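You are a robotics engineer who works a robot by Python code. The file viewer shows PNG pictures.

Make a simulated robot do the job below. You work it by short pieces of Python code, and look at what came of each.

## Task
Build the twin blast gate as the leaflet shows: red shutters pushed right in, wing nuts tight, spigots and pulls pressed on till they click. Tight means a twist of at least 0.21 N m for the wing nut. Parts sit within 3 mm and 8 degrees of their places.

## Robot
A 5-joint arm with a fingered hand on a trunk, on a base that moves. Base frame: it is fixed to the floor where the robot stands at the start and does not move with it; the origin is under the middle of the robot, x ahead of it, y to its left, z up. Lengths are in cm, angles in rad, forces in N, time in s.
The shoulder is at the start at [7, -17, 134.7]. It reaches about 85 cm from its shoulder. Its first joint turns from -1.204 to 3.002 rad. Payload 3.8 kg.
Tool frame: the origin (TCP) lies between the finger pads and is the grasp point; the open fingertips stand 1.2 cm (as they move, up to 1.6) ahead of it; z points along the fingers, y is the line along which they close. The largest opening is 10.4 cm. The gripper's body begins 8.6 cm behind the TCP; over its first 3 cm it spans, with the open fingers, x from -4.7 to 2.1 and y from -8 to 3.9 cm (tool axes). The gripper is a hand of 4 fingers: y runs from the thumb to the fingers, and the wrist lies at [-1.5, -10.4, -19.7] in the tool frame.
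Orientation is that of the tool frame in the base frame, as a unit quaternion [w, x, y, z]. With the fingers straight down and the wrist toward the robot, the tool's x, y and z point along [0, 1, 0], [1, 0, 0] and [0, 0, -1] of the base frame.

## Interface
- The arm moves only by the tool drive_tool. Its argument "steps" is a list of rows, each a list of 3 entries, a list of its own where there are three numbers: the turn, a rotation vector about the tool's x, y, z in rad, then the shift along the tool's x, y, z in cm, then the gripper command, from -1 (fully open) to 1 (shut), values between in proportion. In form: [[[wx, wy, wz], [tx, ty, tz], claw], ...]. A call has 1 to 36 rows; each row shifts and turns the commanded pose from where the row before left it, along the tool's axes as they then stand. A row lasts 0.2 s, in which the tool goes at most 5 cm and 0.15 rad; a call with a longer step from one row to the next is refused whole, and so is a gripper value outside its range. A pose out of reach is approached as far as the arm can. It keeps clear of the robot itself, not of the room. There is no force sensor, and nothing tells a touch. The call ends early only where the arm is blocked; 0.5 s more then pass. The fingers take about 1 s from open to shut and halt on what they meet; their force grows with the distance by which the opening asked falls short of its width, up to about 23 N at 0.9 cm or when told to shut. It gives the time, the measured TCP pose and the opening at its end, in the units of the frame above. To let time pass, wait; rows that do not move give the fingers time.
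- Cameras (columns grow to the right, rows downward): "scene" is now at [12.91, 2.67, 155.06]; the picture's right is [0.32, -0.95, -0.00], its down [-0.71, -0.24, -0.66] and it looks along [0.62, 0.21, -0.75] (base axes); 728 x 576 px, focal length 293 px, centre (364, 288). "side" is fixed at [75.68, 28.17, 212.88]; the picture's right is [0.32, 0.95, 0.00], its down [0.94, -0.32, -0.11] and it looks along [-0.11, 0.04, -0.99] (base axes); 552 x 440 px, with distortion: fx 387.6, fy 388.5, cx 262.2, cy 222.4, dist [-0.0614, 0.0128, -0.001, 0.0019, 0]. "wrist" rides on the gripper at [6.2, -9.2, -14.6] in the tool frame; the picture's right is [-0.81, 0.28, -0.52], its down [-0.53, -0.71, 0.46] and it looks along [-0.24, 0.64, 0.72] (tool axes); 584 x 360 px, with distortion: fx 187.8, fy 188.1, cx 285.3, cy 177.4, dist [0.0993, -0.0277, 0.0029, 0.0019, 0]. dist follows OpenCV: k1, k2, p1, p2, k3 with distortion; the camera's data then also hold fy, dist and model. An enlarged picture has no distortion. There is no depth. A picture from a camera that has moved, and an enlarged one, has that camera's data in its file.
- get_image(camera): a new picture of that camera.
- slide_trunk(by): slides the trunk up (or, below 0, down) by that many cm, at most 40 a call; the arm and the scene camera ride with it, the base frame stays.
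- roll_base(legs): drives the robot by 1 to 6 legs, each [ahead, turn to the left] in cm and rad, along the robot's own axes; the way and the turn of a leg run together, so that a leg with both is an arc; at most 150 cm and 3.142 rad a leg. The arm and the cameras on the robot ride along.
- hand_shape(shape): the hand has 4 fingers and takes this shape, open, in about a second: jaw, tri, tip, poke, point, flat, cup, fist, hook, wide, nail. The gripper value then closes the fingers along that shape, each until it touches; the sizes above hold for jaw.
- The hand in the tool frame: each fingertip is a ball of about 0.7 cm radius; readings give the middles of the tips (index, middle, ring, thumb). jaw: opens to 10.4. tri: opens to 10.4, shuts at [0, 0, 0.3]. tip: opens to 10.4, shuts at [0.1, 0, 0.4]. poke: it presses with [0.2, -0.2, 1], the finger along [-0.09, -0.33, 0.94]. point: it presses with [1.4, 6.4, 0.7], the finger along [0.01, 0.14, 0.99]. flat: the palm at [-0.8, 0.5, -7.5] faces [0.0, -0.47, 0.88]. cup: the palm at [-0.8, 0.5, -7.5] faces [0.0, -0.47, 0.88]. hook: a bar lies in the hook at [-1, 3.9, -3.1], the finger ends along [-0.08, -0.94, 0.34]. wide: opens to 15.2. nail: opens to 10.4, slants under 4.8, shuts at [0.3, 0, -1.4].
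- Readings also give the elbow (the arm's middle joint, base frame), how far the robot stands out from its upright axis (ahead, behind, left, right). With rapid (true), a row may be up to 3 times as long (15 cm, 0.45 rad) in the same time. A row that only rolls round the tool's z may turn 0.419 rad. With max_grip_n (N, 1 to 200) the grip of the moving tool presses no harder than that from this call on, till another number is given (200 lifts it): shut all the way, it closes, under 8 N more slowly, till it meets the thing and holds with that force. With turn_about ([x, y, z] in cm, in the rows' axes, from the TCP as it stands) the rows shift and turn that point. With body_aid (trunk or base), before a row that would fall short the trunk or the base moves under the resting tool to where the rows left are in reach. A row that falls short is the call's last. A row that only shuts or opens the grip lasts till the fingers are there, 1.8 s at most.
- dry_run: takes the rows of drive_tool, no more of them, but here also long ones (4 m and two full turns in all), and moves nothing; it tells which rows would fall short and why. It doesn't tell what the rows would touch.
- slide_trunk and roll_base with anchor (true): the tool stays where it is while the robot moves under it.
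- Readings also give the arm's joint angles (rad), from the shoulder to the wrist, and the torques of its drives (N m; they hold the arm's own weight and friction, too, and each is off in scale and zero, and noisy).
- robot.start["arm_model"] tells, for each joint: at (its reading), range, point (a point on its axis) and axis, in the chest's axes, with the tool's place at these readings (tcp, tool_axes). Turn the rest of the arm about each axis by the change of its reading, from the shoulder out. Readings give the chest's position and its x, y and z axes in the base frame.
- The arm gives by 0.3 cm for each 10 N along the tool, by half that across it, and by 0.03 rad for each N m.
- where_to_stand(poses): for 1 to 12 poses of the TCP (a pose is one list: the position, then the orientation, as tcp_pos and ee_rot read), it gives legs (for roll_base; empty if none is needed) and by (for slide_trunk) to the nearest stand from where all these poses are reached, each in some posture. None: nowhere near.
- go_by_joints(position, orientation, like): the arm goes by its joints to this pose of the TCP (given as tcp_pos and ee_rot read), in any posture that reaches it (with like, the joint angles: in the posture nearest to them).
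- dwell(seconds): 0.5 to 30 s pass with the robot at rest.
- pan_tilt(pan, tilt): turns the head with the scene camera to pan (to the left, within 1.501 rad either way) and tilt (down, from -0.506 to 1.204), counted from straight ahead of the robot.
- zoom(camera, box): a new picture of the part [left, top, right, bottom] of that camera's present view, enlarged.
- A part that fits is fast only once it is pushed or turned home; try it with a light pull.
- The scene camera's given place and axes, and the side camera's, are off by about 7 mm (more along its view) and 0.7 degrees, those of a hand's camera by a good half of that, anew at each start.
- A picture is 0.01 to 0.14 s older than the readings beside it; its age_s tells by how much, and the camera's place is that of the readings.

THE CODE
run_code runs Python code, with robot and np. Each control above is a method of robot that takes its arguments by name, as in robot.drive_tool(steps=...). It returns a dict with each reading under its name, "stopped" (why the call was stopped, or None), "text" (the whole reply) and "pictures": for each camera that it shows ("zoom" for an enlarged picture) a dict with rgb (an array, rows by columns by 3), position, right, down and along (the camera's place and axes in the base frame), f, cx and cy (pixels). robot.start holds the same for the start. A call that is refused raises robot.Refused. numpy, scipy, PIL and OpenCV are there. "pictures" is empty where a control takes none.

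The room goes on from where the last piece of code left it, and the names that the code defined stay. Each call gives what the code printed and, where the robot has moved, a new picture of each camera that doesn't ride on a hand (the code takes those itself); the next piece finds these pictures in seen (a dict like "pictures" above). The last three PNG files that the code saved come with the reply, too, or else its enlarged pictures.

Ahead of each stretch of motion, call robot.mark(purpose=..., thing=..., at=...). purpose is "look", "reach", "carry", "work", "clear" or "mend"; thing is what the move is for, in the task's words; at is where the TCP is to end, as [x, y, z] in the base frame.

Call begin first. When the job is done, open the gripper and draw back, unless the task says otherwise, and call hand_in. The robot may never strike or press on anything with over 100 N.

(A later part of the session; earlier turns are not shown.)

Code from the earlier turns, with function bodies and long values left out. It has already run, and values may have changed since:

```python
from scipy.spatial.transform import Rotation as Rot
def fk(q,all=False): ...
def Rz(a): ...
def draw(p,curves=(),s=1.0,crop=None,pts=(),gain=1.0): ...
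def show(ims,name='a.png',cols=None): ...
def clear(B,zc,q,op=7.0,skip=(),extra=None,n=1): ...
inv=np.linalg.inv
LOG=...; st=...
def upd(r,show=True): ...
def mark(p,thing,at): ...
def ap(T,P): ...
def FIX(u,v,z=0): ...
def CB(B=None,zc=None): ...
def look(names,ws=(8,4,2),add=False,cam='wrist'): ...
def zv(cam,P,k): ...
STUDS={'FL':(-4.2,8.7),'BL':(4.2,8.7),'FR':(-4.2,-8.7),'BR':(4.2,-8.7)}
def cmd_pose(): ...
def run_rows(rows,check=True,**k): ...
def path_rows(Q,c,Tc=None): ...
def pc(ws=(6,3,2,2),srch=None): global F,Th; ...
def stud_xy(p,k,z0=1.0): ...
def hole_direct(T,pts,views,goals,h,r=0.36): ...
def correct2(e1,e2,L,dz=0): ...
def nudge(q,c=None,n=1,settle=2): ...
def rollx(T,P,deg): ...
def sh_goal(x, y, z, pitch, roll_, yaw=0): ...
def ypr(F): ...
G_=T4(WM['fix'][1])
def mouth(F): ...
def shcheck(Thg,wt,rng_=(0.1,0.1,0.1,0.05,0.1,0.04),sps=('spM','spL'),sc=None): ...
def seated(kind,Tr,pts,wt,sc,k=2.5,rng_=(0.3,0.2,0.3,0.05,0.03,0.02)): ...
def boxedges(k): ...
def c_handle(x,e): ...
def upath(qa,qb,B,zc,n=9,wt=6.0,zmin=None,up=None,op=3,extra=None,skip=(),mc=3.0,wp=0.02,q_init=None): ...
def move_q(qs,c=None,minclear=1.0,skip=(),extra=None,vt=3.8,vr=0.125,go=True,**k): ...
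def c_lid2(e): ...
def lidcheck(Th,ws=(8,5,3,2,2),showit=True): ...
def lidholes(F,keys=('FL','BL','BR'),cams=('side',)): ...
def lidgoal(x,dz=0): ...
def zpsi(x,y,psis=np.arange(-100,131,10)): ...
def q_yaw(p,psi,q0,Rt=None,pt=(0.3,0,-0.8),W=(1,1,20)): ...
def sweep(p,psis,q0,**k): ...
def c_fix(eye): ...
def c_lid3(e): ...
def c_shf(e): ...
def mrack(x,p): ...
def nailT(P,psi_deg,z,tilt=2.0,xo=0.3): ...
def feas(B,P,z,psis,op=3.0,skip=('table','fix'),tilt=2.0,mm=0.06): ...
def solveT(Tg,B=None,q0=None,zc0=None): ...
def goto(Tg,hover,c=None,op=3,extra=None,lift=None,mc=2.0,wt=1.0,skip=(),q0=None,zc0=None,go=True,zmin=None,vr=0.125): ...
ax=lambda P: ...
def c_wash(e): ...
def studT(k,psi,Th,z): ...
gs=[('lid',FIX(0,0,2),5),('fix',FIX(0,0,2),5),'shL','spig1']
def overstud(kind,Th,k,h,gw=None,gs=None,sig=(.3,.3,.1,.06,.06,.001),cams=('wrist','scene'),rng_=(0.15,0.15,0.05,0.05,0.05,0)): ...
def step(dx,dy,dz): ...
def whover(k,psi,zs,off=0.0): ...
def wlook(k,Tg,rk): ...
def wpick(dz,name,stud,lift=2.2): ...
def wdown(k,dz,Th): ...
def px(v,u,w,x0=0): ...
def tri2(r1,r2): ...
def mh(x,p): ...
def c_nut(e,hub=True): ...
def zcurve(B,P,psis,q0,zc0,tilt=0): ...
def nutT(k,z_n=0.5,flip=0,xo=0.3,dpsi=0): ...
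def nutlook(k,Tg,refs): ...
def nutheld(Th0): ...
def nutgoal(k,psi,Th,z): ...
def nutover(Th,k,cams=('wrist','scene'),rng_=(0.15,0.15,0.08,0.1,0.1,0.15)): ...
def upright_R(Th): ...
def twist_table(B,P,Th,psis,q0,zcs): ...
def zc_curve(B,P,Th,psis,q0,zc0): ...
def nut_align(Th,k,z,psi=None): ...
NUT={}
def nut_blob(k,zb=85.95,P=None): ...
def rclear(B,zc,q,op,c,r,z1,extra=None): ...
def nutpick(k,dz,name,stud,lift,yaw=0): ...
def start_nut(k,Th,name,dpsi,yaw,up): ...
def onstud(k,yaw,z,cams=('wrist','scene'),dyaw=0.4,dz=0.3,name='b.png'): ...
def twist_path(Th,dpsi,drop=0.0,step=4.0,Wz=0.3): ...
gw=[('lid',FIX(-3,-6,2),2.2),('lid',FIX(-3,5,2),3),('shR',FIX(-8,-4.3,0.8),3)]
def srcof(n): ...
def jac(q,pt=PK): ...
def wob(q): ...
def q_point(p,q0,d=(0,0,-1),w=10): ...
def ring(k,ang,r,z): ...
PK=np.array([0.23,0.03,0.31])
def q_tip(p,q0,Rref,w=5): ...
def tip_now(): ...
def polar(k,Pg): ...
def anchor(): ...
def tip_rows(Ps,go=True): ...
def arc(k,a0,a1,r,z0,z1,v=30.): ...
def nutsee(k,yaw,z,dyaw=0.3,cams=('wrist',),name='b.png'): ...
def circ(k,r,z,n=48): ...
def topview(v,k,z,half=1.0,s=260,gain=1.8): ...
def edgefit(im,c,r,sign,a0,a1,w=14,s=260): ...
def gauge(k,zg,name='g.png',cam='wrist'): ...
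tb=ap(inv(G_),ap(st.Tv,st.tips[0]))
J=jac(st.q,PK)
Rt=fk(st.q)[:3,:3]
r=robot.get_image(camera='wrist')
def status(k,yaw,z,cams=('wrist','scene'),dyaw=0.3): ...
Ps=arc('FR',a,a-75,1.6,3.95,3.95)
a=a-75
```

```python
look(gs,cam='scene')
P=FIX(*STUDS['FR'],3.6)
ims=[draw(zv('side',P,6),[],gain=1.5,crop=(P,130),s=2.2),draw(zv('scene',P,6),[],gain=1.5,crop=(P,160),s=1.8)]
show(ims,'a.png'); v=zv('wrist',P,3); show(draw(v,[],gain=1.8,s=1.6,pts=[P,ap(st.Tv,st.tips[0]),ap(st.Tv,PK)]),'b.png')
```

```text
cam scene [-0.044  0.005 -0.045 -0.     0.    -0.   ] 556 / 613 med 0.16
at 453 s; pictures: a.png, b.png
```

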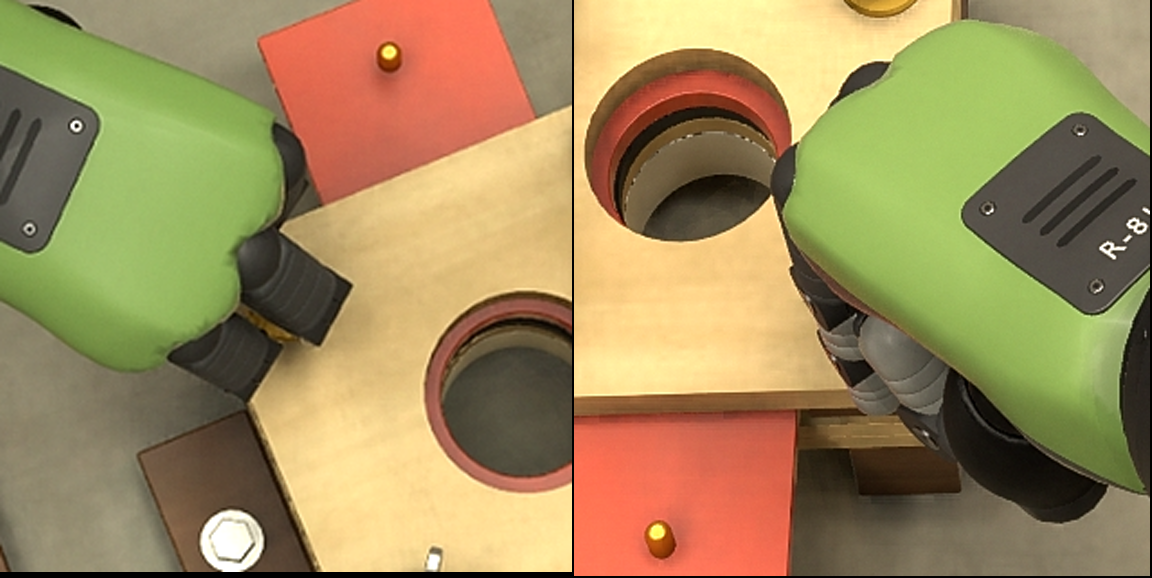

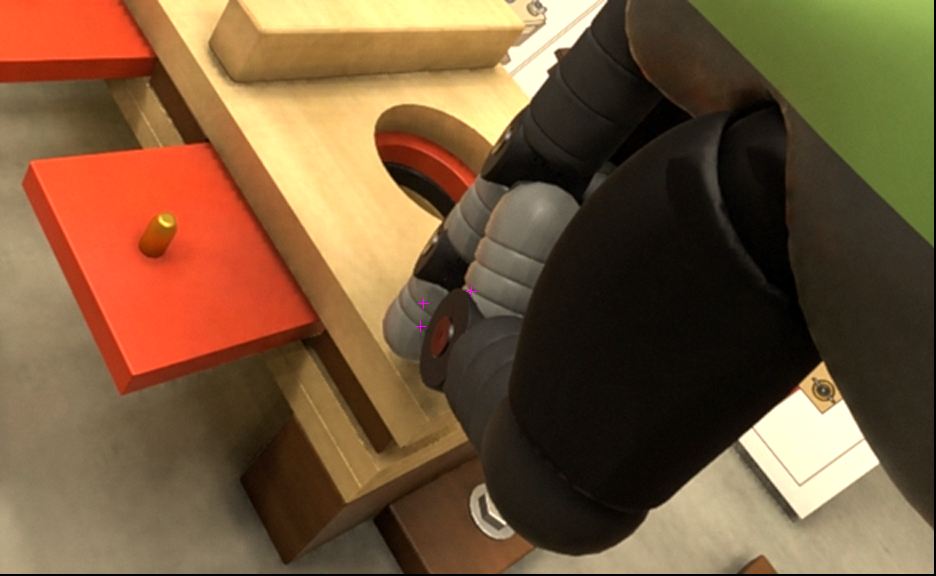

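```python
def quick(k):
    Tv=CB(np.linalg.inv(st.Ca)[[0,1],3].tolist()+[np.arctan2(-st.Ca[1,0],st.Ca[0,0])])@fk(st.q); d=inv(st.Ca)[:3,:3]@st.off
    print('   tip',polar(k,ap(inv(G_),ap(Tv,PK)-d)),'bent',polar(k,ap(inv(G_),ap(Tv,st.tips[0])-d)),'cmd',polar(k,ap(inv(G_),st.Pc)),'bend',(st.tips[0]-PK).round(2))
for i in range(5):
    tip_rows(arc('FR',a,a-57,1.5,3.95,3.95)); a-=57; quick('FR')
    if np.linalg.norm(st.tips[0]-PK)>1.3: break
if i==4:
    look(gw); gauge('FR',2.42,'c.png'); look(gs,cam='scene'); show([topview(zv(c,FIX(*STUDS['FR'],3.4),5),'FR',3.8,half=2.2,s=110,gain=1.5) for c in ('wrist','scene')],'b.png')
```

```text
t454.1 tcp[55.25 32.54 94.97] psi44.86 tilt[ 5.02 15.59] w0.0 B[17.37 19.64] h50.69 zc143.28 q[-0.62   0.293  2.164 -0.618  0.408] tau[0.13 4.28 5.4  0.72 0.1 ]
   tip (132.3, 1.6, 3.96) bent (131.8, 1.53, 3.95) cmd (124.6, 1.5, 3.95) bend [-0.07  0.01  0.01]
t454.9 tcp[56.71 32.8  95.1 ] psi44.89 tilt[ 4.68 15.96] w0.0 B[17.38 19.69] h50.69 zc143.28 q[-0.593  0.323  2.15  -0.627  0.433] tau[0.39 4.71 5.18 0.57 0.05]
   tip (77.8, 1.36, 4.13) bent (72.8, 1.47, 4.03) cmd (67.6, 1.5, 3.95) bend [-0.05  0.13  0.14]
t455.9 tcp[57.76 31.9  95.11] psi44.89 tilt[ 4.68 15.96] w0.0 B[17.37 19.68] h50.69 zc143.28 q[-0.606  0.389  2.14  -0.606  0.499] tau[-1.05  4.29  4.86  0.4   0.01]
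   tip (12.1, 1.17, 4.07) bent (18.6, 1.56, 4.1) cmd (10.6, 1.5, 3.95) bend [-0.04  0.41  0.09]
t456.9 tcp[57.47 30.48 95.08] psi45.24 tilt[ 5.23 15.37] w0.0 B[17.41 19.66] h50.69 zc143.24 q[-0.648  0.447  2.147 -0.576  0.56 ] tau[-1.87  5.78  4.76  0.35  0.03]
   tip (-52.2, 1.41, 4.03) bent (-37.2, 1.4, 4.05) cmd (-46.4, 1.5, 3.95) bend [0.02 0.36 0.08]
t457.9 tcp[56.1  29.87 94.9 ] psi45.61 tilt[ 5.44 14.82] w0.0 B[17.26 19.6 ] h50.67 zc143.29 q[-0.679  0.431  2.164 -0.569  0.545] tau[-1.77  4.36  5.89  0.85  0.16]
   tip (-107.4, 1.57, 3.95) bent (-120.4, 2.26, 4.11) cmd (-103.4, 1.5, 3.95) bend [ 0.15 -0.74 -0.35]
cam wrist [-0.086 -0.038 -0.028 -0.001  0.001  0.001] 534 / 584 med 0.18
seen tcp [56.139 29.984 95.022] psi 45.59 tilt [ 5.51 14.92]
stud [254. 249.] top above the stud tip 0.071 bore rim -0.011
cam scene [ 0.005 -0.026 -0.069 -0.     0.    -0.   ] 568 / 639 med 0.16
at 458 s; pictures: scene, side, c.png, b.png
```

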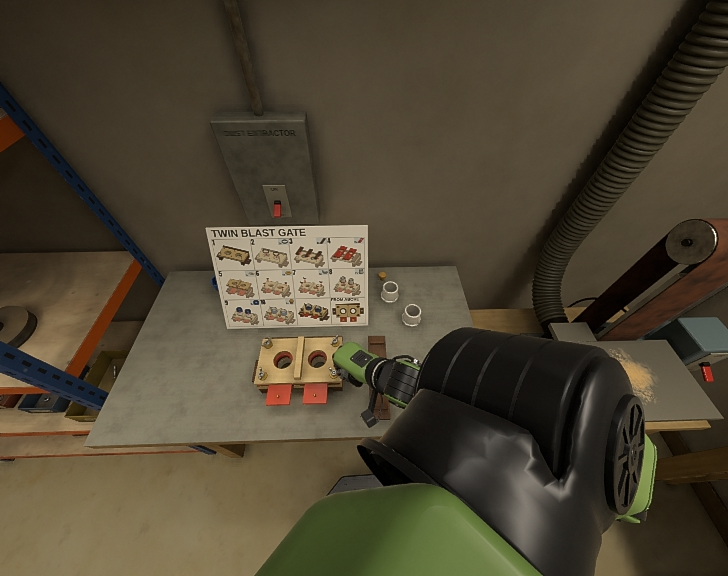

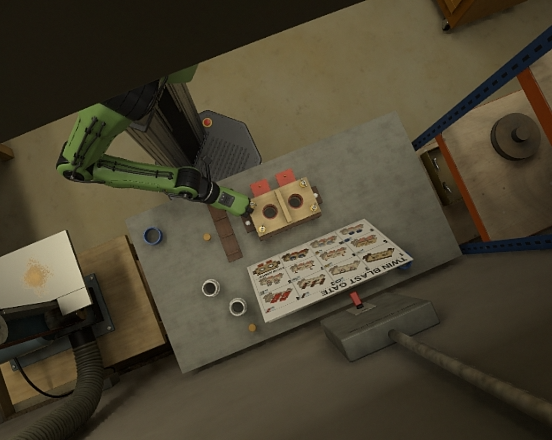

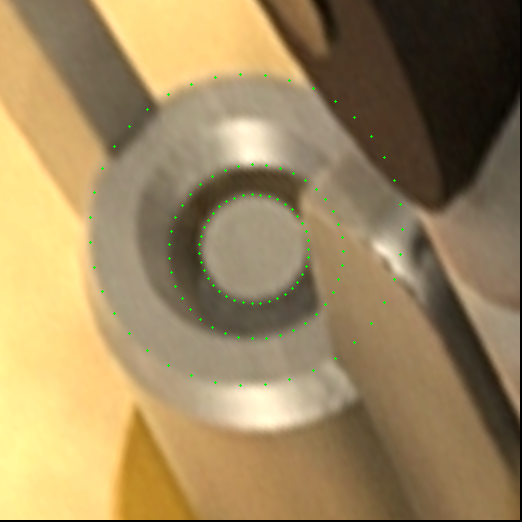

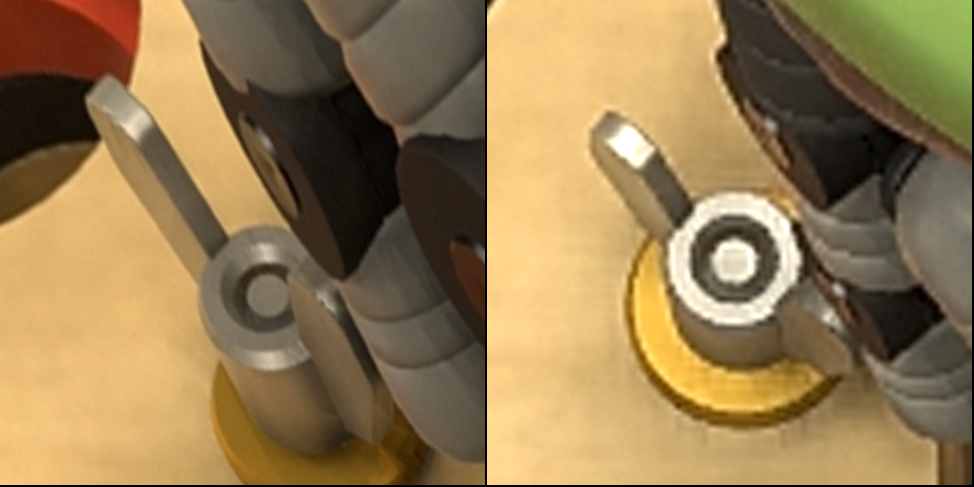

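```python
for i in range(3):
    r=upd(robot.dwell(seconds=0.5)); print(st.tips.round(2).tolist())
print([ (l['time_s'],l['fingertips'][0]) for l in LOG[-16:]])
```

```text
t458.4 tcp[56.12 29.84 95.01] psi45.59 tilt[ 5.59 14.88] w0.0 B[17.26 19.58] h50.68 zc143.29 q[-0.681  0.431  2.166 -0.567  0.545] tau[-0.46  4.98  6.83  1.08  0.14]
[[0.27, -0.48, 0.13], [-0.85, -0.38, -4.74], [-2.52, -0.69, -5.51], [0.67, -0.38, -4.11]]
t458.9 tcp[56.08 29.81 95.02] psi45.59 tilt[ 5.59 14.88] w0.0 B[17.23 19.56] h50.68 zc143.29 q[-0.682  0.433  2.166 -0.567  0.545] tau[-0.06  5.47  6.25  1.18  0.09]
[[0.27, -0.48, 0.13], [-0.85, -0.38, -4.74], [-2.52, -0.69, -5.51], [0.67, -0.38, -4.11]]
t459.5 tcp[56.18 29.77 94.88] psi45.59 tilt[ 5.59 14.88] w0.0 B[17.3  19.49] h50.68 zc143.22 q[-0.682  0.433  2.166 -0.567  0.546] tau[0.23 4.96 6.3  1.13 0.18]
[[0.29, -0.44, 0.24], [-0.85, -0.38, -4.74], [-2.52, -0.69, -5.51], [0.67, -0.38, -4.11]]
[(433.7, [0.23, 1.84, -1.35]), (435.7, [0.23, 1.84, -1.35]), (437.3, [0.18, 0.61, 0.49]), (440.3, [0.23, 0.03, 0.31]), (443.4, [0.19, -0.03, 0.28]), (448.9, [0.16, 0.11, 0.33]), (452.0, [0.13, 0.45, 0.33]), (453.2, [0.29, -0.66, -0.02]), (454.1, [0.16, 0.04, 0.32]), (454.9, [0.18, 0.16, 0.45]), (455.9, [0.19, 0.44, 0.4]), (456.9, [0.25, 0.39, 0.39]), (457.9, [0.38, -0.71, -0.04]), (458.4, [0.27, -0.48, 0.13]), (458.9, [0.27, -0.48, 0.13]), (459.5, [0.29, -0.44, 0.24])]
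at 459 s; pictures: scene, side
```

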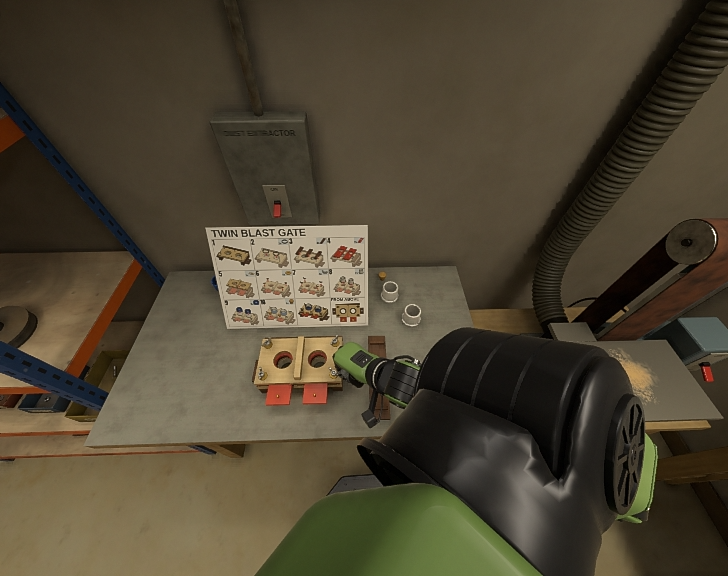

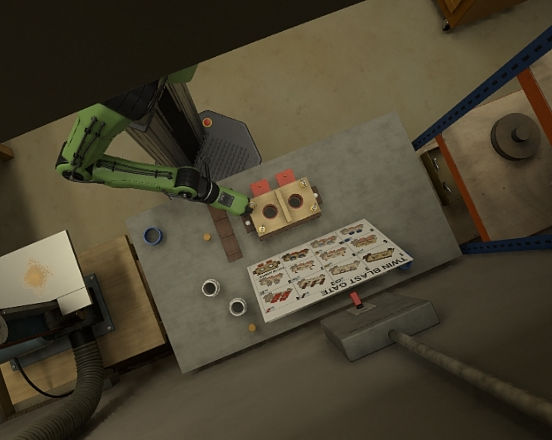

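```python
tauF=np.array([-1.3,4.2,5.55,0.6,0.08]); qF=np.array([-0.65,0.39,2.16,-0.59,0.5])
def force(tau0=None):
    tau0=tauF if tau0 is None else tau0; J=jac(st.q,st.tips[0]); A=J[:3].T/100; sg=np.array([0.7,0.7,0.35,0.08,0.05])
    F=np.linalg.lstsq(np.vstack([A/sg[:,None],np.eye(3)/15]),np.r_[(st.tau-tau0)/sg,0,0,0],rcond=None)[0]
    Fg=G_[:3,:3].T@Rz(st.h)@F; print('   push on the nut: gate',Fg.round(1),'tool',(fk(st.q)[:3,:3].T@F).round(1)); return Fg
force()
for i in range(3):
    tip_rows(arc('FR',a,a-40,1.45,3.9,3.9)); a-=40; quick('FR'); Fg=force()
    if np.linalg.norm(st.tips[0]-PK)>1.2 or np.linalg.norm(Fg[:2])>10: break
look(gw); look(gs,cam='scene'); show([topview(zv(c,FIX(*STUDS['FR'],3.4),5),'FR',3.8,half=2.6,s=95,gain=1.5) for c in ('wrist','scene')],'b.png')
```

```text
push on the nut: gate [1.7 2.6 0.4] tool [0.8 3.  0.5]
t460.4 tcp[55.51 30.29 94.96] psi45.60 tilt[ 5.48 14.92] w0.0 B[17.43 19.49] h50.65 zc143.11 q[-0.675  0.389  2.173 -0.583  0.501] tau[-0.2   0.01  7.1   1.66  0.34]
   tip (-138.0, 1.47, 3.77) bent (-135.5, 1.27, 3.78) cmd (-143.4, 1.45, 3.9) bend [-0.06  0.2   0.04]
   push on the nut: gate [-5.1  9.8 -2.5] tool [10.3  2.   4.2]
cam wrist [-0.134  0.012  0.083 -0.001 -0.     0.001] 509 / 568 med 0.17
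seen tcp [55.496 30.363 94.944] psi 45.52 tilt [ 5.4  14.97]
cam scene [ 0.019 -0.035  0.008 -0.     0.     0.   ] 558 / 631 med 0.15
at 460 s; pictures: scene, side, b.png
```

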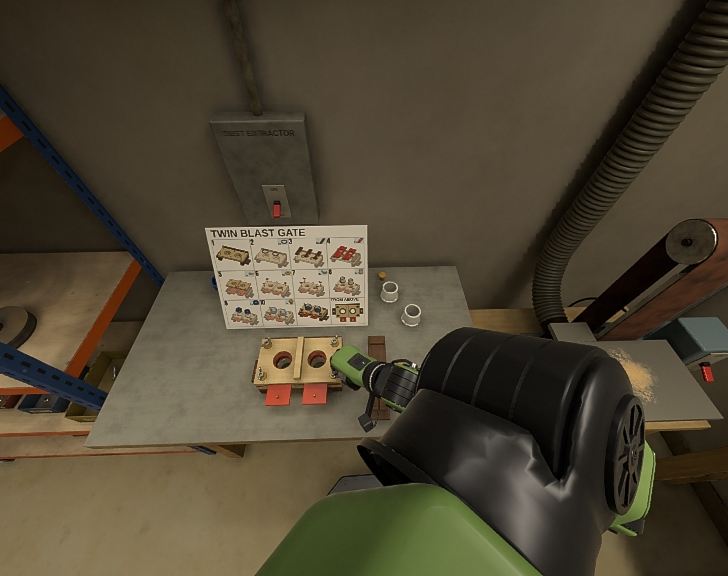

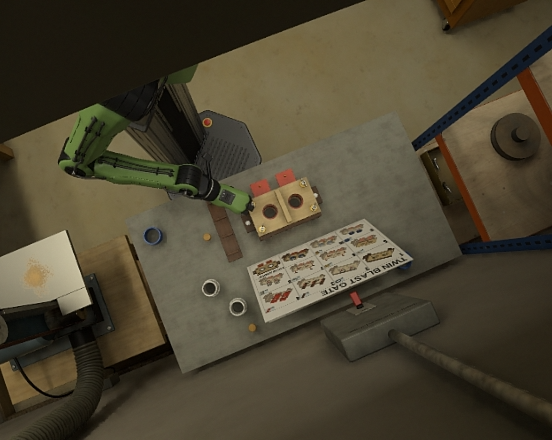

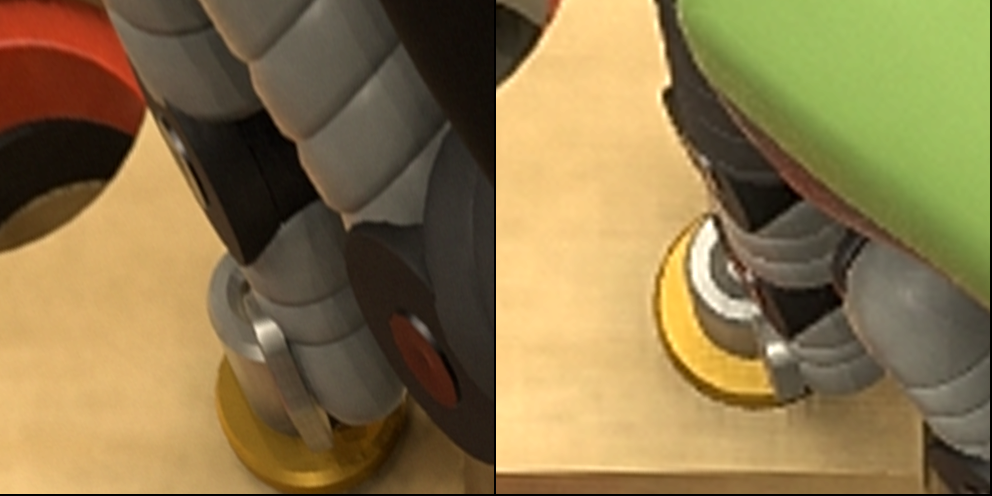

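```python
def tipg(bent=True):
    Tv=inv(st.Ca)@fk(st.q); return ap(inv(G_),ap(Tv,st.tips[0] if bent else PK)-inv(st.Ca)[:3,:3]@st.off)
def twist(k,thw=None):
    Fg=force(); ang,r,z=polar(k,tipg()); thw=ang-np.degrees(np.arcsin(min(0.58/r,0.9))) if thw is None else thw; t=np.radians(thw)
    u=np.array([np.cos(t),np.sin(t)]); n=np.array([np.sin(t),-np.cos(t)]); s=min((tipg()[:2]-STUDS[k])@u,1.5); tq=(Fg[:2]@n*s+0.15*(Fg[:2]@u)*-1*-1*0)/100
    print(f'   wing {thw:.0f} lever {s:.2f} normal force {Fg[:2]@n:.1f} twist {tq:.3f} bend',(st.tips[0]-PK).round(2)); return tq,u,n,s
def push(k,d,out=0.0,dz=0.0):
    tq,u,n,s=st.tw; tip_rows([st.Pc+G_[:3,:3]@np.r_[n*d+u*out,dz]]); st.tw=twist(k); return st.tw[0]
st.tw=twist('FR')
push('FR',0.3,0.12)
if st.tw[0]<0.24: push('FR',0.25,0.0)
```

```text
push on the nut: gate [-5.1  9.8 -2.5] tool [10.3  2.   4.2]
   wing -163 lever 1.13 normal force 10.8 twist 0.122 bend [-0.06  0.2   0.04]
t461.0 tcp[55.43 30.32 94.9 ] psi45.50 tilt[ 5.39 14.95] w0.0 B[17.55 19.19] h50.66 zc143.32 q[-0.672  0.372  2.175 -0.59   0.483] tau[-0.07 -0.59  7.22  1.77  0.5 ]
   push on the nut: gate [-7.9 13.  -4.1] tool [14.4  1.6  6.1]
   wing -174 lever 1.18 normal force 13.7 twist 0.161 bend [-0.06  0.2   0.04]
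t461.8 tcp[55.6  30.59 94.88] psi45.35 tilt[ 5.41 14.95] w0.0 B[17.7  19.12] h50.66 zc143.3 q[-0.665  0.365  2.176 -0.597  0.476] tau[-0.82 -2.17  7.87  1.84  0.67]
   push on the nut: gate [-13.5  14.8  -3.8] tool [19.6 -1.2  5.4]
   wing -183 lever 1.17 normal force 14.2 twist 0.166 bend [ 0.01  0.05 -0.03]
at 462 s; pictures: scene, side
```

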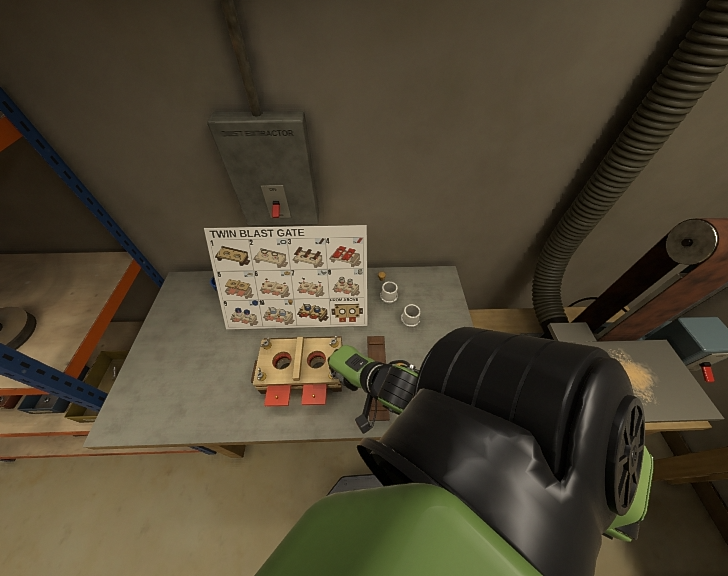

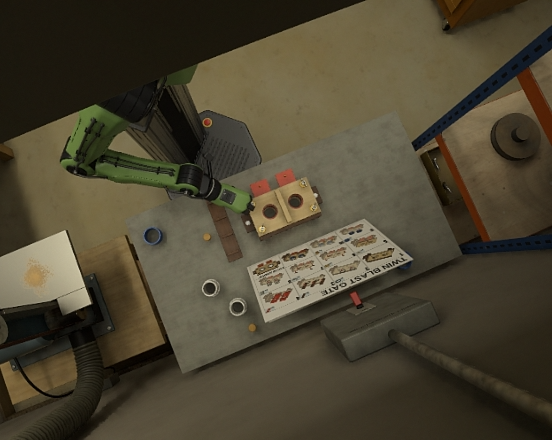

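```python
look(gw); look(gs,cam='scene')
tb=ap(inv(G_),ap(st.Tv,st.tips[0])); print(polar('FR',tb), 'readings', polar('FR',ap(inv(G_),ap(st.T,st.tips[0]))))
show([topview(zv(c,FIX(*STUDS['FR'],3.4),6),'FR',3.8,half=2.2,s=110,gain=1.5) for c in ('wrist','scene')],'c.png')
print(onstud('FR',-165,2.36,cams=('wrist','scene'),dyaw=0.15,dz=0.03))
print(st.r['text'])
```

```text
cam wrist [-0.129 -0.006  0.086 -0.002 -0.001  0.   ] 506 / 552 med 0.17
seen tcp [55.499 30.617 94.93 ] psi 45.38 tilt [ 5.32 14.95]
cam scene [-0.001 -0.041 -0.033 -0.     0.    -0.   ] 566 / 625 med 0.15
(-141.4, 1.3, 3.8) readings (-137.4, 1.25, 3.75)
scores [74, 73, 73, 72, 72, 71]
[ 0.     0.002 -0.015 -0.001  0.    -0.003] wrist:50/151 med0.83 scene:51/130 med1.25
FR nut z 2.328 gap -0.012 yaw -169.7
(np.float64(2.3277209352498005), np.float64(-169.6853012701228))
time_s: 461.8
tcp_pos: [55.6, 30.59, 94.88]
ee_rot: [0.005, 0.37, 0.918, 0.14]
grip_width: 0.0
shape: poke
fingertips: [[0.24, 0.08, 0.28], [-0.85, -0.38, -4.74], [-2.52, -0.69, -5.51], [0.6, -0.3, -4.09]]
joint angles: [-0.665, 0.365, 0.0, 2.176, 0.0, -0.597, 0.476]
joint torques: [-0.82, -2.17, -0.62, 7.87, 0.01, 1.84, 0.67]
elbow: [33.58, -6.7, 116.57]
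joints allow a turn about the tool's z of: [0.0, 0.0]
trunk travel left (down, up): [-88.4, 5.6]
robot x, y, heading: [17.64, 19.58, 0.884]
stands out: [36.1, 27.2, 30.9, 36.0]
chest position: [17.7, 19.12, 143.3]
chest axes: [[0.634, 0.7734, 0.001], [-0.7734, 0.6339, 0.0039], [0.0024, -0.0033, 1.0]]
head pan, tilt: [-0.85, 0.901]
at 462 s; pictures: c.png, b.png
```

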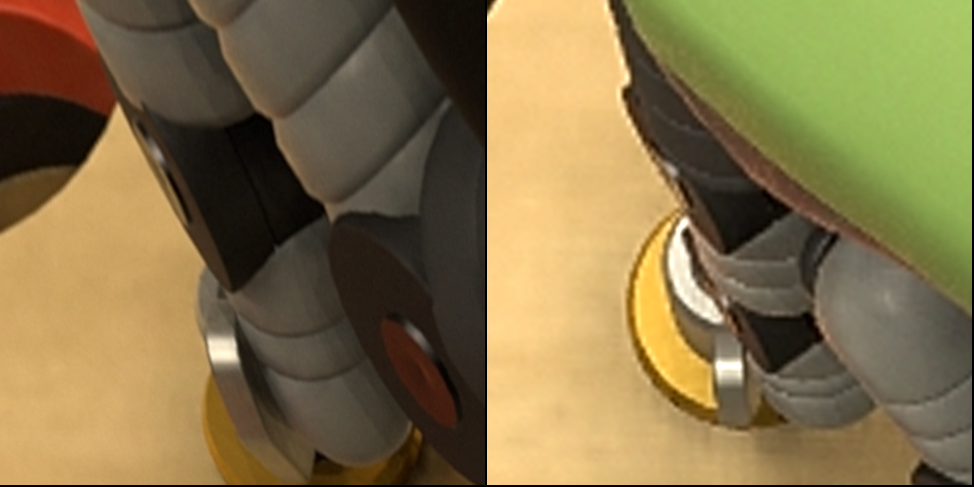

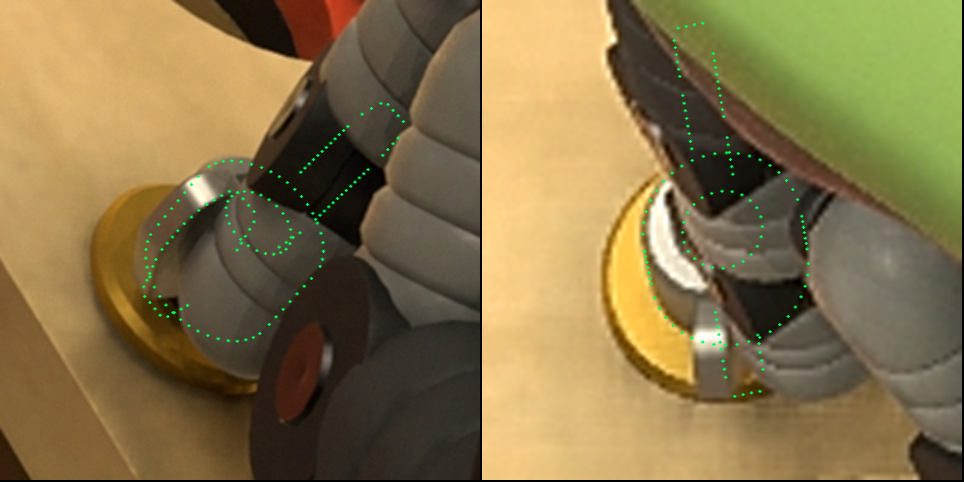

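```python
st.rd=None
def ballg():
    return ap(inv(G_),ap(st.T,st.tips[0]))+np.array([-0.02,0.03,0.03])
def tw(k,thw):
    Fg=force(); b=ballg()[:2]-STUDS[k]; t=np.radians(thw); u=np.array([np.cos(t),np.sin(t)]); n=np.array([np.sin(t),-np.cos(t)]); s=min(b@u,1.55); c=s*u-0.15*n
    tq=-(c[0]*Fg[1]-c[1]*Fg[0])/100; print(f'   ball {polar(k,ballg())} off {-(b@n):.2f} lever {s:.2f} Fn {Fg[:2]@n:.1f} Fu {Fg[:2]@u:.1f} twist {tq:.3f} bend',(st.tips[0]-PK).round(2)); return tq
def shove(v): tip_rows([st.Pc+G_[:3,:3]@np.array(v,float)])
yt=np.r_[np.cos(np.radians(41.7)),np.sin(np.radians(41.7)),0]; xt=np.r_[-yt[1],yt[0],0]
shove(yt*0.7+[0,0,-0.1]); tw('FR',-180)
upd(robot.dwell(seconds=0.6)); tw('FR',-180)
look(gw); look(gs,cam='scene'); print(polar('FR',ap(inv(G_),ap(st.Tv,st.tips[0]))))
show([topview(zv(c,FIX(*STUDS['FR'],3.4),6),'FR',4.0,half=2.2,s=110,gain=1.5) for c in ('wrist','scene')],'c.png')
```

```text
t462.4 tcp[56.07 31.1  94.93] psi45.55 tilt[ 4.97 15.12] w0.0 B[17.68 19.11] h50.68 zc143.3 q[-0.644  0.36   2.166 -0.606  0.464] tau[-1.71 -2.08  7.59  1.75  0.6 ]
   push on the nut: gate [-11.8  12.4  -2.4] tool [16.8 -1.1  3.6]
   ball (-142.2, 1.11, 3.8) off 0.68 lever 0.88 Fn 12.4 Fu 11.8 twist 0.126 bend [ 0.06 -0.5  -0.15]
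t463.0 tcp[56.06 31.09 94.93] psi45.66 tilt[ 4.89 15.27] w0.0 B[17.7  19.14] h50.68 zc143.3 q[-0.646  0.361  2.166 -0.602  0.464] tau[-1.47 -2.55  7.41  1.62  0.56]
   push on the nut: gate [-11.4  12.   -2.9] tool [16.3 -1.2  4.1]
   ball (-142.1, 1.13, 3.8) off 0.69 lever 0.89 Fn 12.0 Fu 11.4 twist 0.124 bend [ 0.06 -0.5  -0.15]
cam wrist [-0.205 -0.042  0.109 -0.001 -0.001 -0.001] 492 / 531 med 0.16
seen tcp [56.064 31.084 94.923] psi 45.55 tilt [ 4.85 15.3 ]
cam scene [-0.044 -0.013 -0.03  -0.     0.    -0.   ] 558 / 621 med 0.15
(-139.9, 1.13, 3.77)
at 463 s; pictures: scene, side, c.png
```

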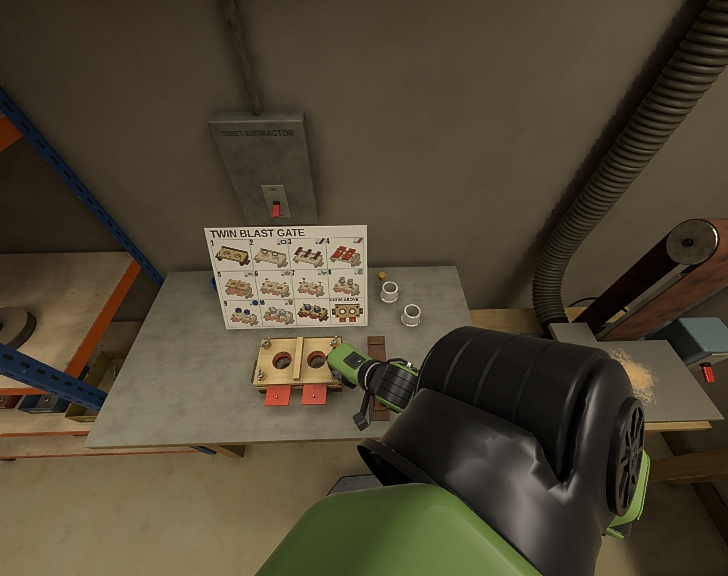

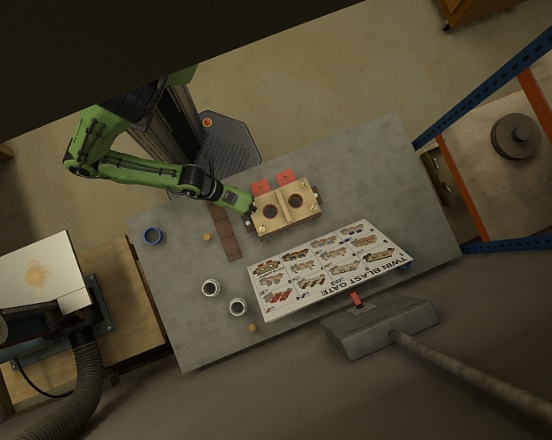

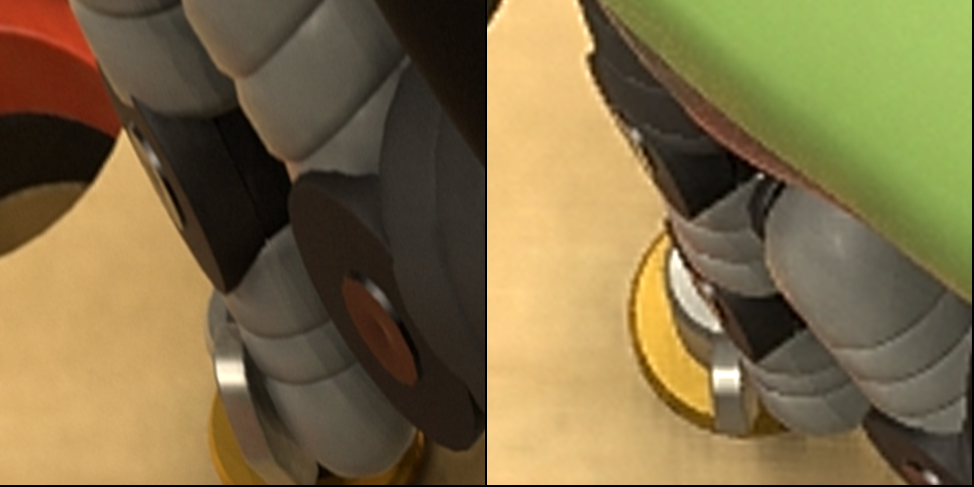

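```python
NUT['FR']=(2.35,-180.0)
def reanchor():
    st.off=ap(fk(st.qc),PK)-ap(st.Ca,ap(st.Tv,PK)); st.Pc=ap(st.Tv,PK)
def hop(k,ang,pre,r=1.55,z=3.98,zh=6.6,go=True):
    """pre: world points for the tip before the hop"""
    Q=[st.qc]
    for P in pre: Q.append(q_tip(ap(st.Ca,P)+st.off,Q[-1],st.Rref))
    Pe=ring(k,ang,r,z); qe,_,_=q_point(ap(st.Ca,Pe)+st.off,Q[-1]); R1=fk(qe)[:3,:3]; R0=st.Rref
    A=ap(inv(G_),pre[-1]); E=ap(inv(G_),Pe); L=np.linalg.norm(E[:2]-A[:2]); n=max(int(np.ceil(L/2.6)),2)+1; s=np.arange(1,n+1)/n; s=s*s*(3-2*s)*0.6+0.4*s
    Ps=[np.r_[A[:2]+(E[:2]-A[:2])*t,zh+0.8*np.sin(np.pi*t)-0.3*t] for t in s]+[np.r_[E[:2],zz] for zz in (5.2,4.35,z)]; ts=list(s)+[1,1,1]
    for P,t in zip(Ps,ts): Q.append(q_tip(ap(st.Ca,ap(G_,P))+st.off,Q[-1],R0@Rot.from_rotvec(t*Rot.from_matrix(R0.T@R1).as_rotvec()).as_matrix()))
    print('clear',min(clear(st.B,st.zc,q,0,('legR','legL','fix','stud0','stud1','stud2','stud3')) for q in Q[len(pre):-3]),'rows',len(Q)-1)
    if go: run_rows(path_rows(Q,-1)); st.qc=Q[-1]; st.Pc=Pe; st.Rref=R1
    return Q
print(polar('FR',ap(inv(G_),st.Pc)))
pre=[ring('FR',-135,1.3,3.85),ring('FR',-115,1.6,4.2),ring('FR',-112,1.6,5.6)]
mark('reach','back right wing nut',ring('BR',-110,1.55,3.98))
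Q=hop('BR',-110,pre)
gwR=[('lid',FIX(0,-4.35,2.0),2.6),('lid',FIX(-3,4.35,2.0),3)]
look(gw); print(polar('BR',tip_now()),st.tips[0]-PK); reanchor()
print(onstud('BR',-34,2.8,cams=('wrist',)), gauge('BR',2.82,'c.png'))
look(gs,cam='scene'); print(onstud('FR',-180,2.35,cams=('wrist','scene'),name='a.png'))
```

```text
(173.4, 0.88, 3.8)
clear (0.18466613847964775, 'nutFR') rows 11
t465.8 tcp[64.23 30.46 95.04] psi44.46 tilt[ 4.97 18.94] w0.0 B[17.45 19.56] h50.69 zc143.24 q[-0.559  0.599  2.002 -0.463  0.716] tau[-0.05  7.31  5.27  0.49  0.04]
cam wrist [-0.114 -0.045  0.051 -0.001 -0.002  0.   ] 442 / 505 med 0.26
seen tcp [64.27  30.492 95.02 ] psi 44.27 tilt [ 5.12 18.86]
(-114.0, 1.67, 3.86) [ 0.12  0.   -0.03]
scores [68, 68, 67, 67, 67, 67]
[-0.001  0.     0.001 -0.    -0.001  0.003] wrist:82/160 med0.59
BR nut z 2.752 gap 0.412 yaw -23.3
stud [260. 253.] top above the stud tip 0.48 bore rim 0.396
(np.float64(2.751741202702874), np.float64(-23.304222205806028)) (np.float64(0.47950244498370326), np.float64(0.39616475732198))
cam scene [-0.015 -0.04  -0.025 -0.001 -0.    -0.   ] 593 / 663 med 0.15
scores [155, 154, 154, 154, 154, 154]
[-0.     0.     0.001 -0.     0.    -0.   ] wrist:101/153 med0.45 scene:78/130 med0.61
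FR nut z 2.411 gap 0.071 yaw -179.5
(np.float64(2.410880042400848), np.float64(-179.52453905188878))
at 466 s; pictures: scene, side, b.png, c.png, a.png
```

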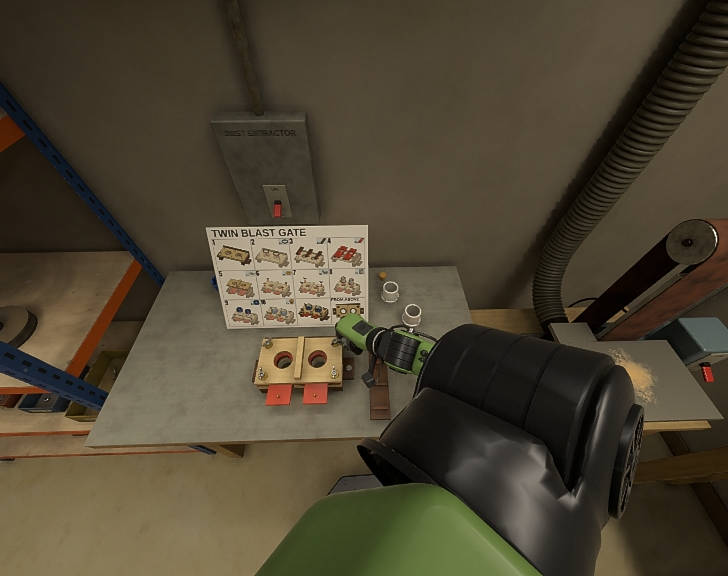

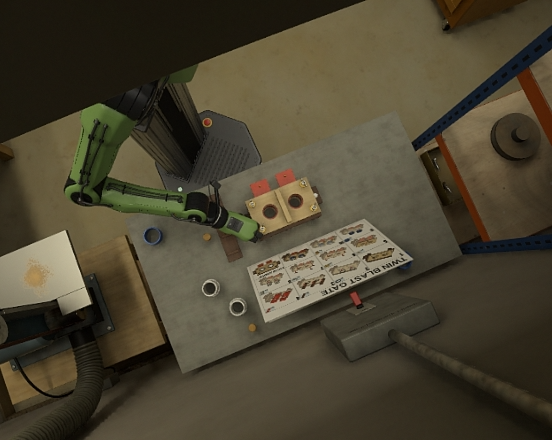

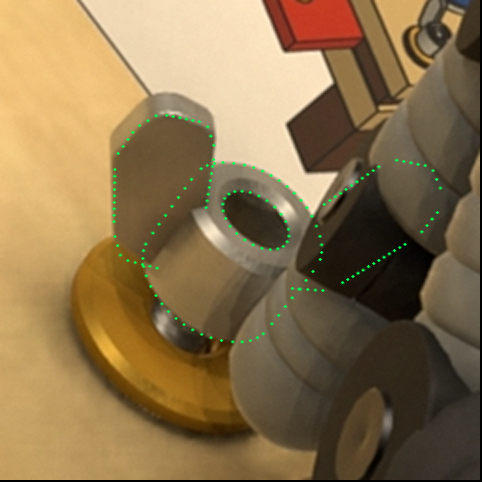

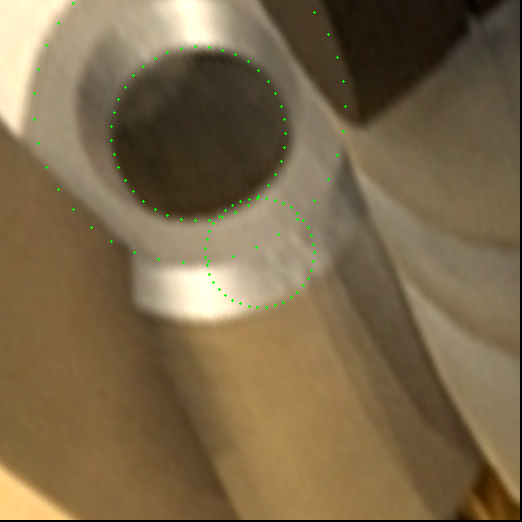

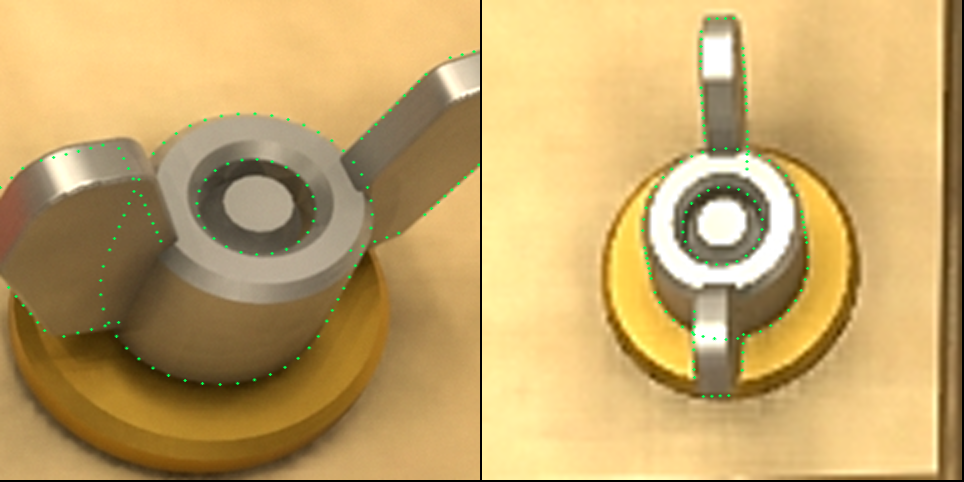

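```python
a=-114
Ps=arc('BR',a,-105-1440,1.5,3.98,3.9,v=32); print(len(Ps))
mark('work','back right wing nut',Ps[-1])
Q=tip_rows(Ps); a=-105
look(gw); print(polar('BR',tip_now()),st.tips[0]-PK); gauge('BR',2.42,'c.png'); look(gs,cam='scene')
def both(k,z=4.0,name='b.png'): show([topview(zv(c,FIX(*STUDS[k],3.4),6),k,z,half=2.2,s=110,gain=1.5) for c in ('wrist','scene')],name)
both('BR')
```

```text
46
t469.8 tcp[64.98 32.5  95.4 ] psi44.23 tilt[ 3.24 19.54] w0.0 B[18.41 18.62] h50.73 zc143.28 q[-0.478  0.487  2.023 -0.565  0.572] tau[ 1.96 -5.35 10.74  3.08  0.99] STOPPED stopped in row 18: the arm was blocked; the commanded pose is now the measured one
time_s: 469.8
tcp_pos: [64.98, 32.5, 95.4]
ee_rot: [0.04, 0.378, 0.909, 0.171]
grip_width: 0.0
shape: poke
fingertips: [[0.32, -0.35, 0.19], [-0.85, -0.38, -4.74], [-2.52, -0.69, -5.51], [0.6, -0.45, -4.11]]
joint angles: [-0.478, 0.487, 0.0, 2.023, 0.0, -0.565, 0.572]
joint torques: [1.96, -5.35, -0.43, 10.74, -0.06, 3.08, 0.99]
elbow: [40.21, -4.45, 114.96]
joints allow a turn about the tool's z of: [0.0, 0.0]
trunk travel left (down, up): [-88.5, 5.5]
robot x, y, heading: [17.64, 19.58, 0.884]
stands out: [43.3, 27.2, 30.9, 40.9]
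chest position: [18.41, 18.62, 143.28]
chest axes: [[0.633, 0.7741, 0.0014], [-0.7741, 0.633, 0.0106], [0.0074, -0.0078, 0.9999]]
head pan, tilt: [-0.85, 0.901]
stopped in row 18: the arm was blocked; the commanded pose is now the measured one
Traceback (most recent call last):
  File "code254", line 4, in <module>
    Q=tip_rows(Ps); a=-105
  File "code237", line 19, in tip_rows
    run_rows(rows); st.qc=Q[-1]; st.Pc=Ps[-1]
    ~~~~~~~~^^^^^^
Exception: stopped
at 470 s; pictures: scene, side
```

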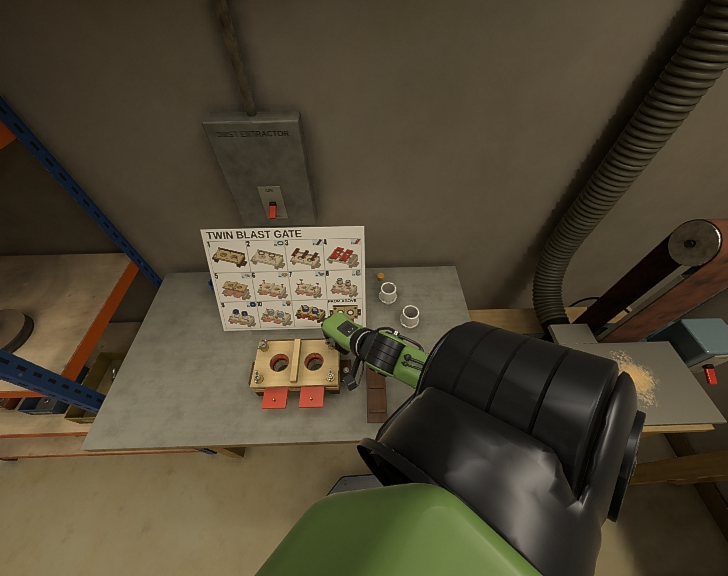

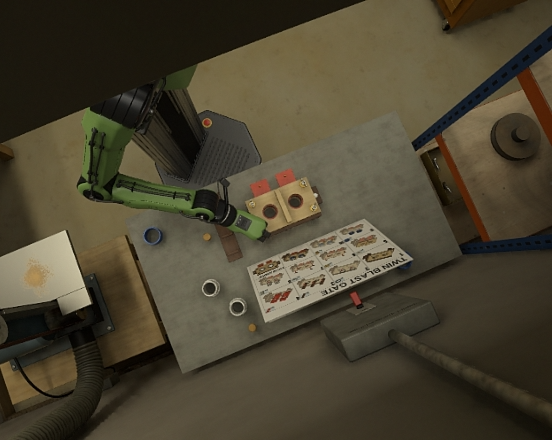

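```python
force()
look(gw); look(gs,cam='scene'); print(polar('BR',ap(inv(G_),ap(st.Tv,st.tips[0]))), polar('BR',ballg()))
def both(k,z=4.0,name='b.png'): show([topview(zv(c,FIX(*STUDS[k],3.4),6),k,z,half=2.2,s=110,gain=1.5) for c in ('wrist','scene')],name)
P=FIX(*STUDS['BR'],3.6)
show([draw(zv('side',P,6),[],gain=1.5,crop=(P,130),s=2.2),draw(zv('scene',P,6),[],gain=1.5,crop=(P,160),s=1.8)],'a.png'); show(draw(zv('wrist',P,4),[],gain=1.8,s=1.6,pts=[P,ap(st.Tv,st.tips[0])]),'b.png')
Tc=cmd_pose(); print(Tc[:3,3],st.T[:3,3])
```

```text
push on the nut: gate [-14.5  21.6  -5. ] tool [25.5  1.3  7. ]
cam wrist [-0.068 -0.089  0.123 -0.002 -0.001 -0.001] 405 / 441 med 0.22
seen tcp [64.984 32.662 95.415] psi 44.22 tilt [ 3.14 19.42]
cam scene [ 0.189 -0.133  0.166 -0.    -0.     0.001] 571 / 657 med 0.17
(113.2, 0.43, 4.23) (127.6, 0.34, 4.25)
[64.427 33.374 95.46 ] [64.98 32.5  95.4 ]
at 470 s; pictures: scene, side, a.png, b.png
```

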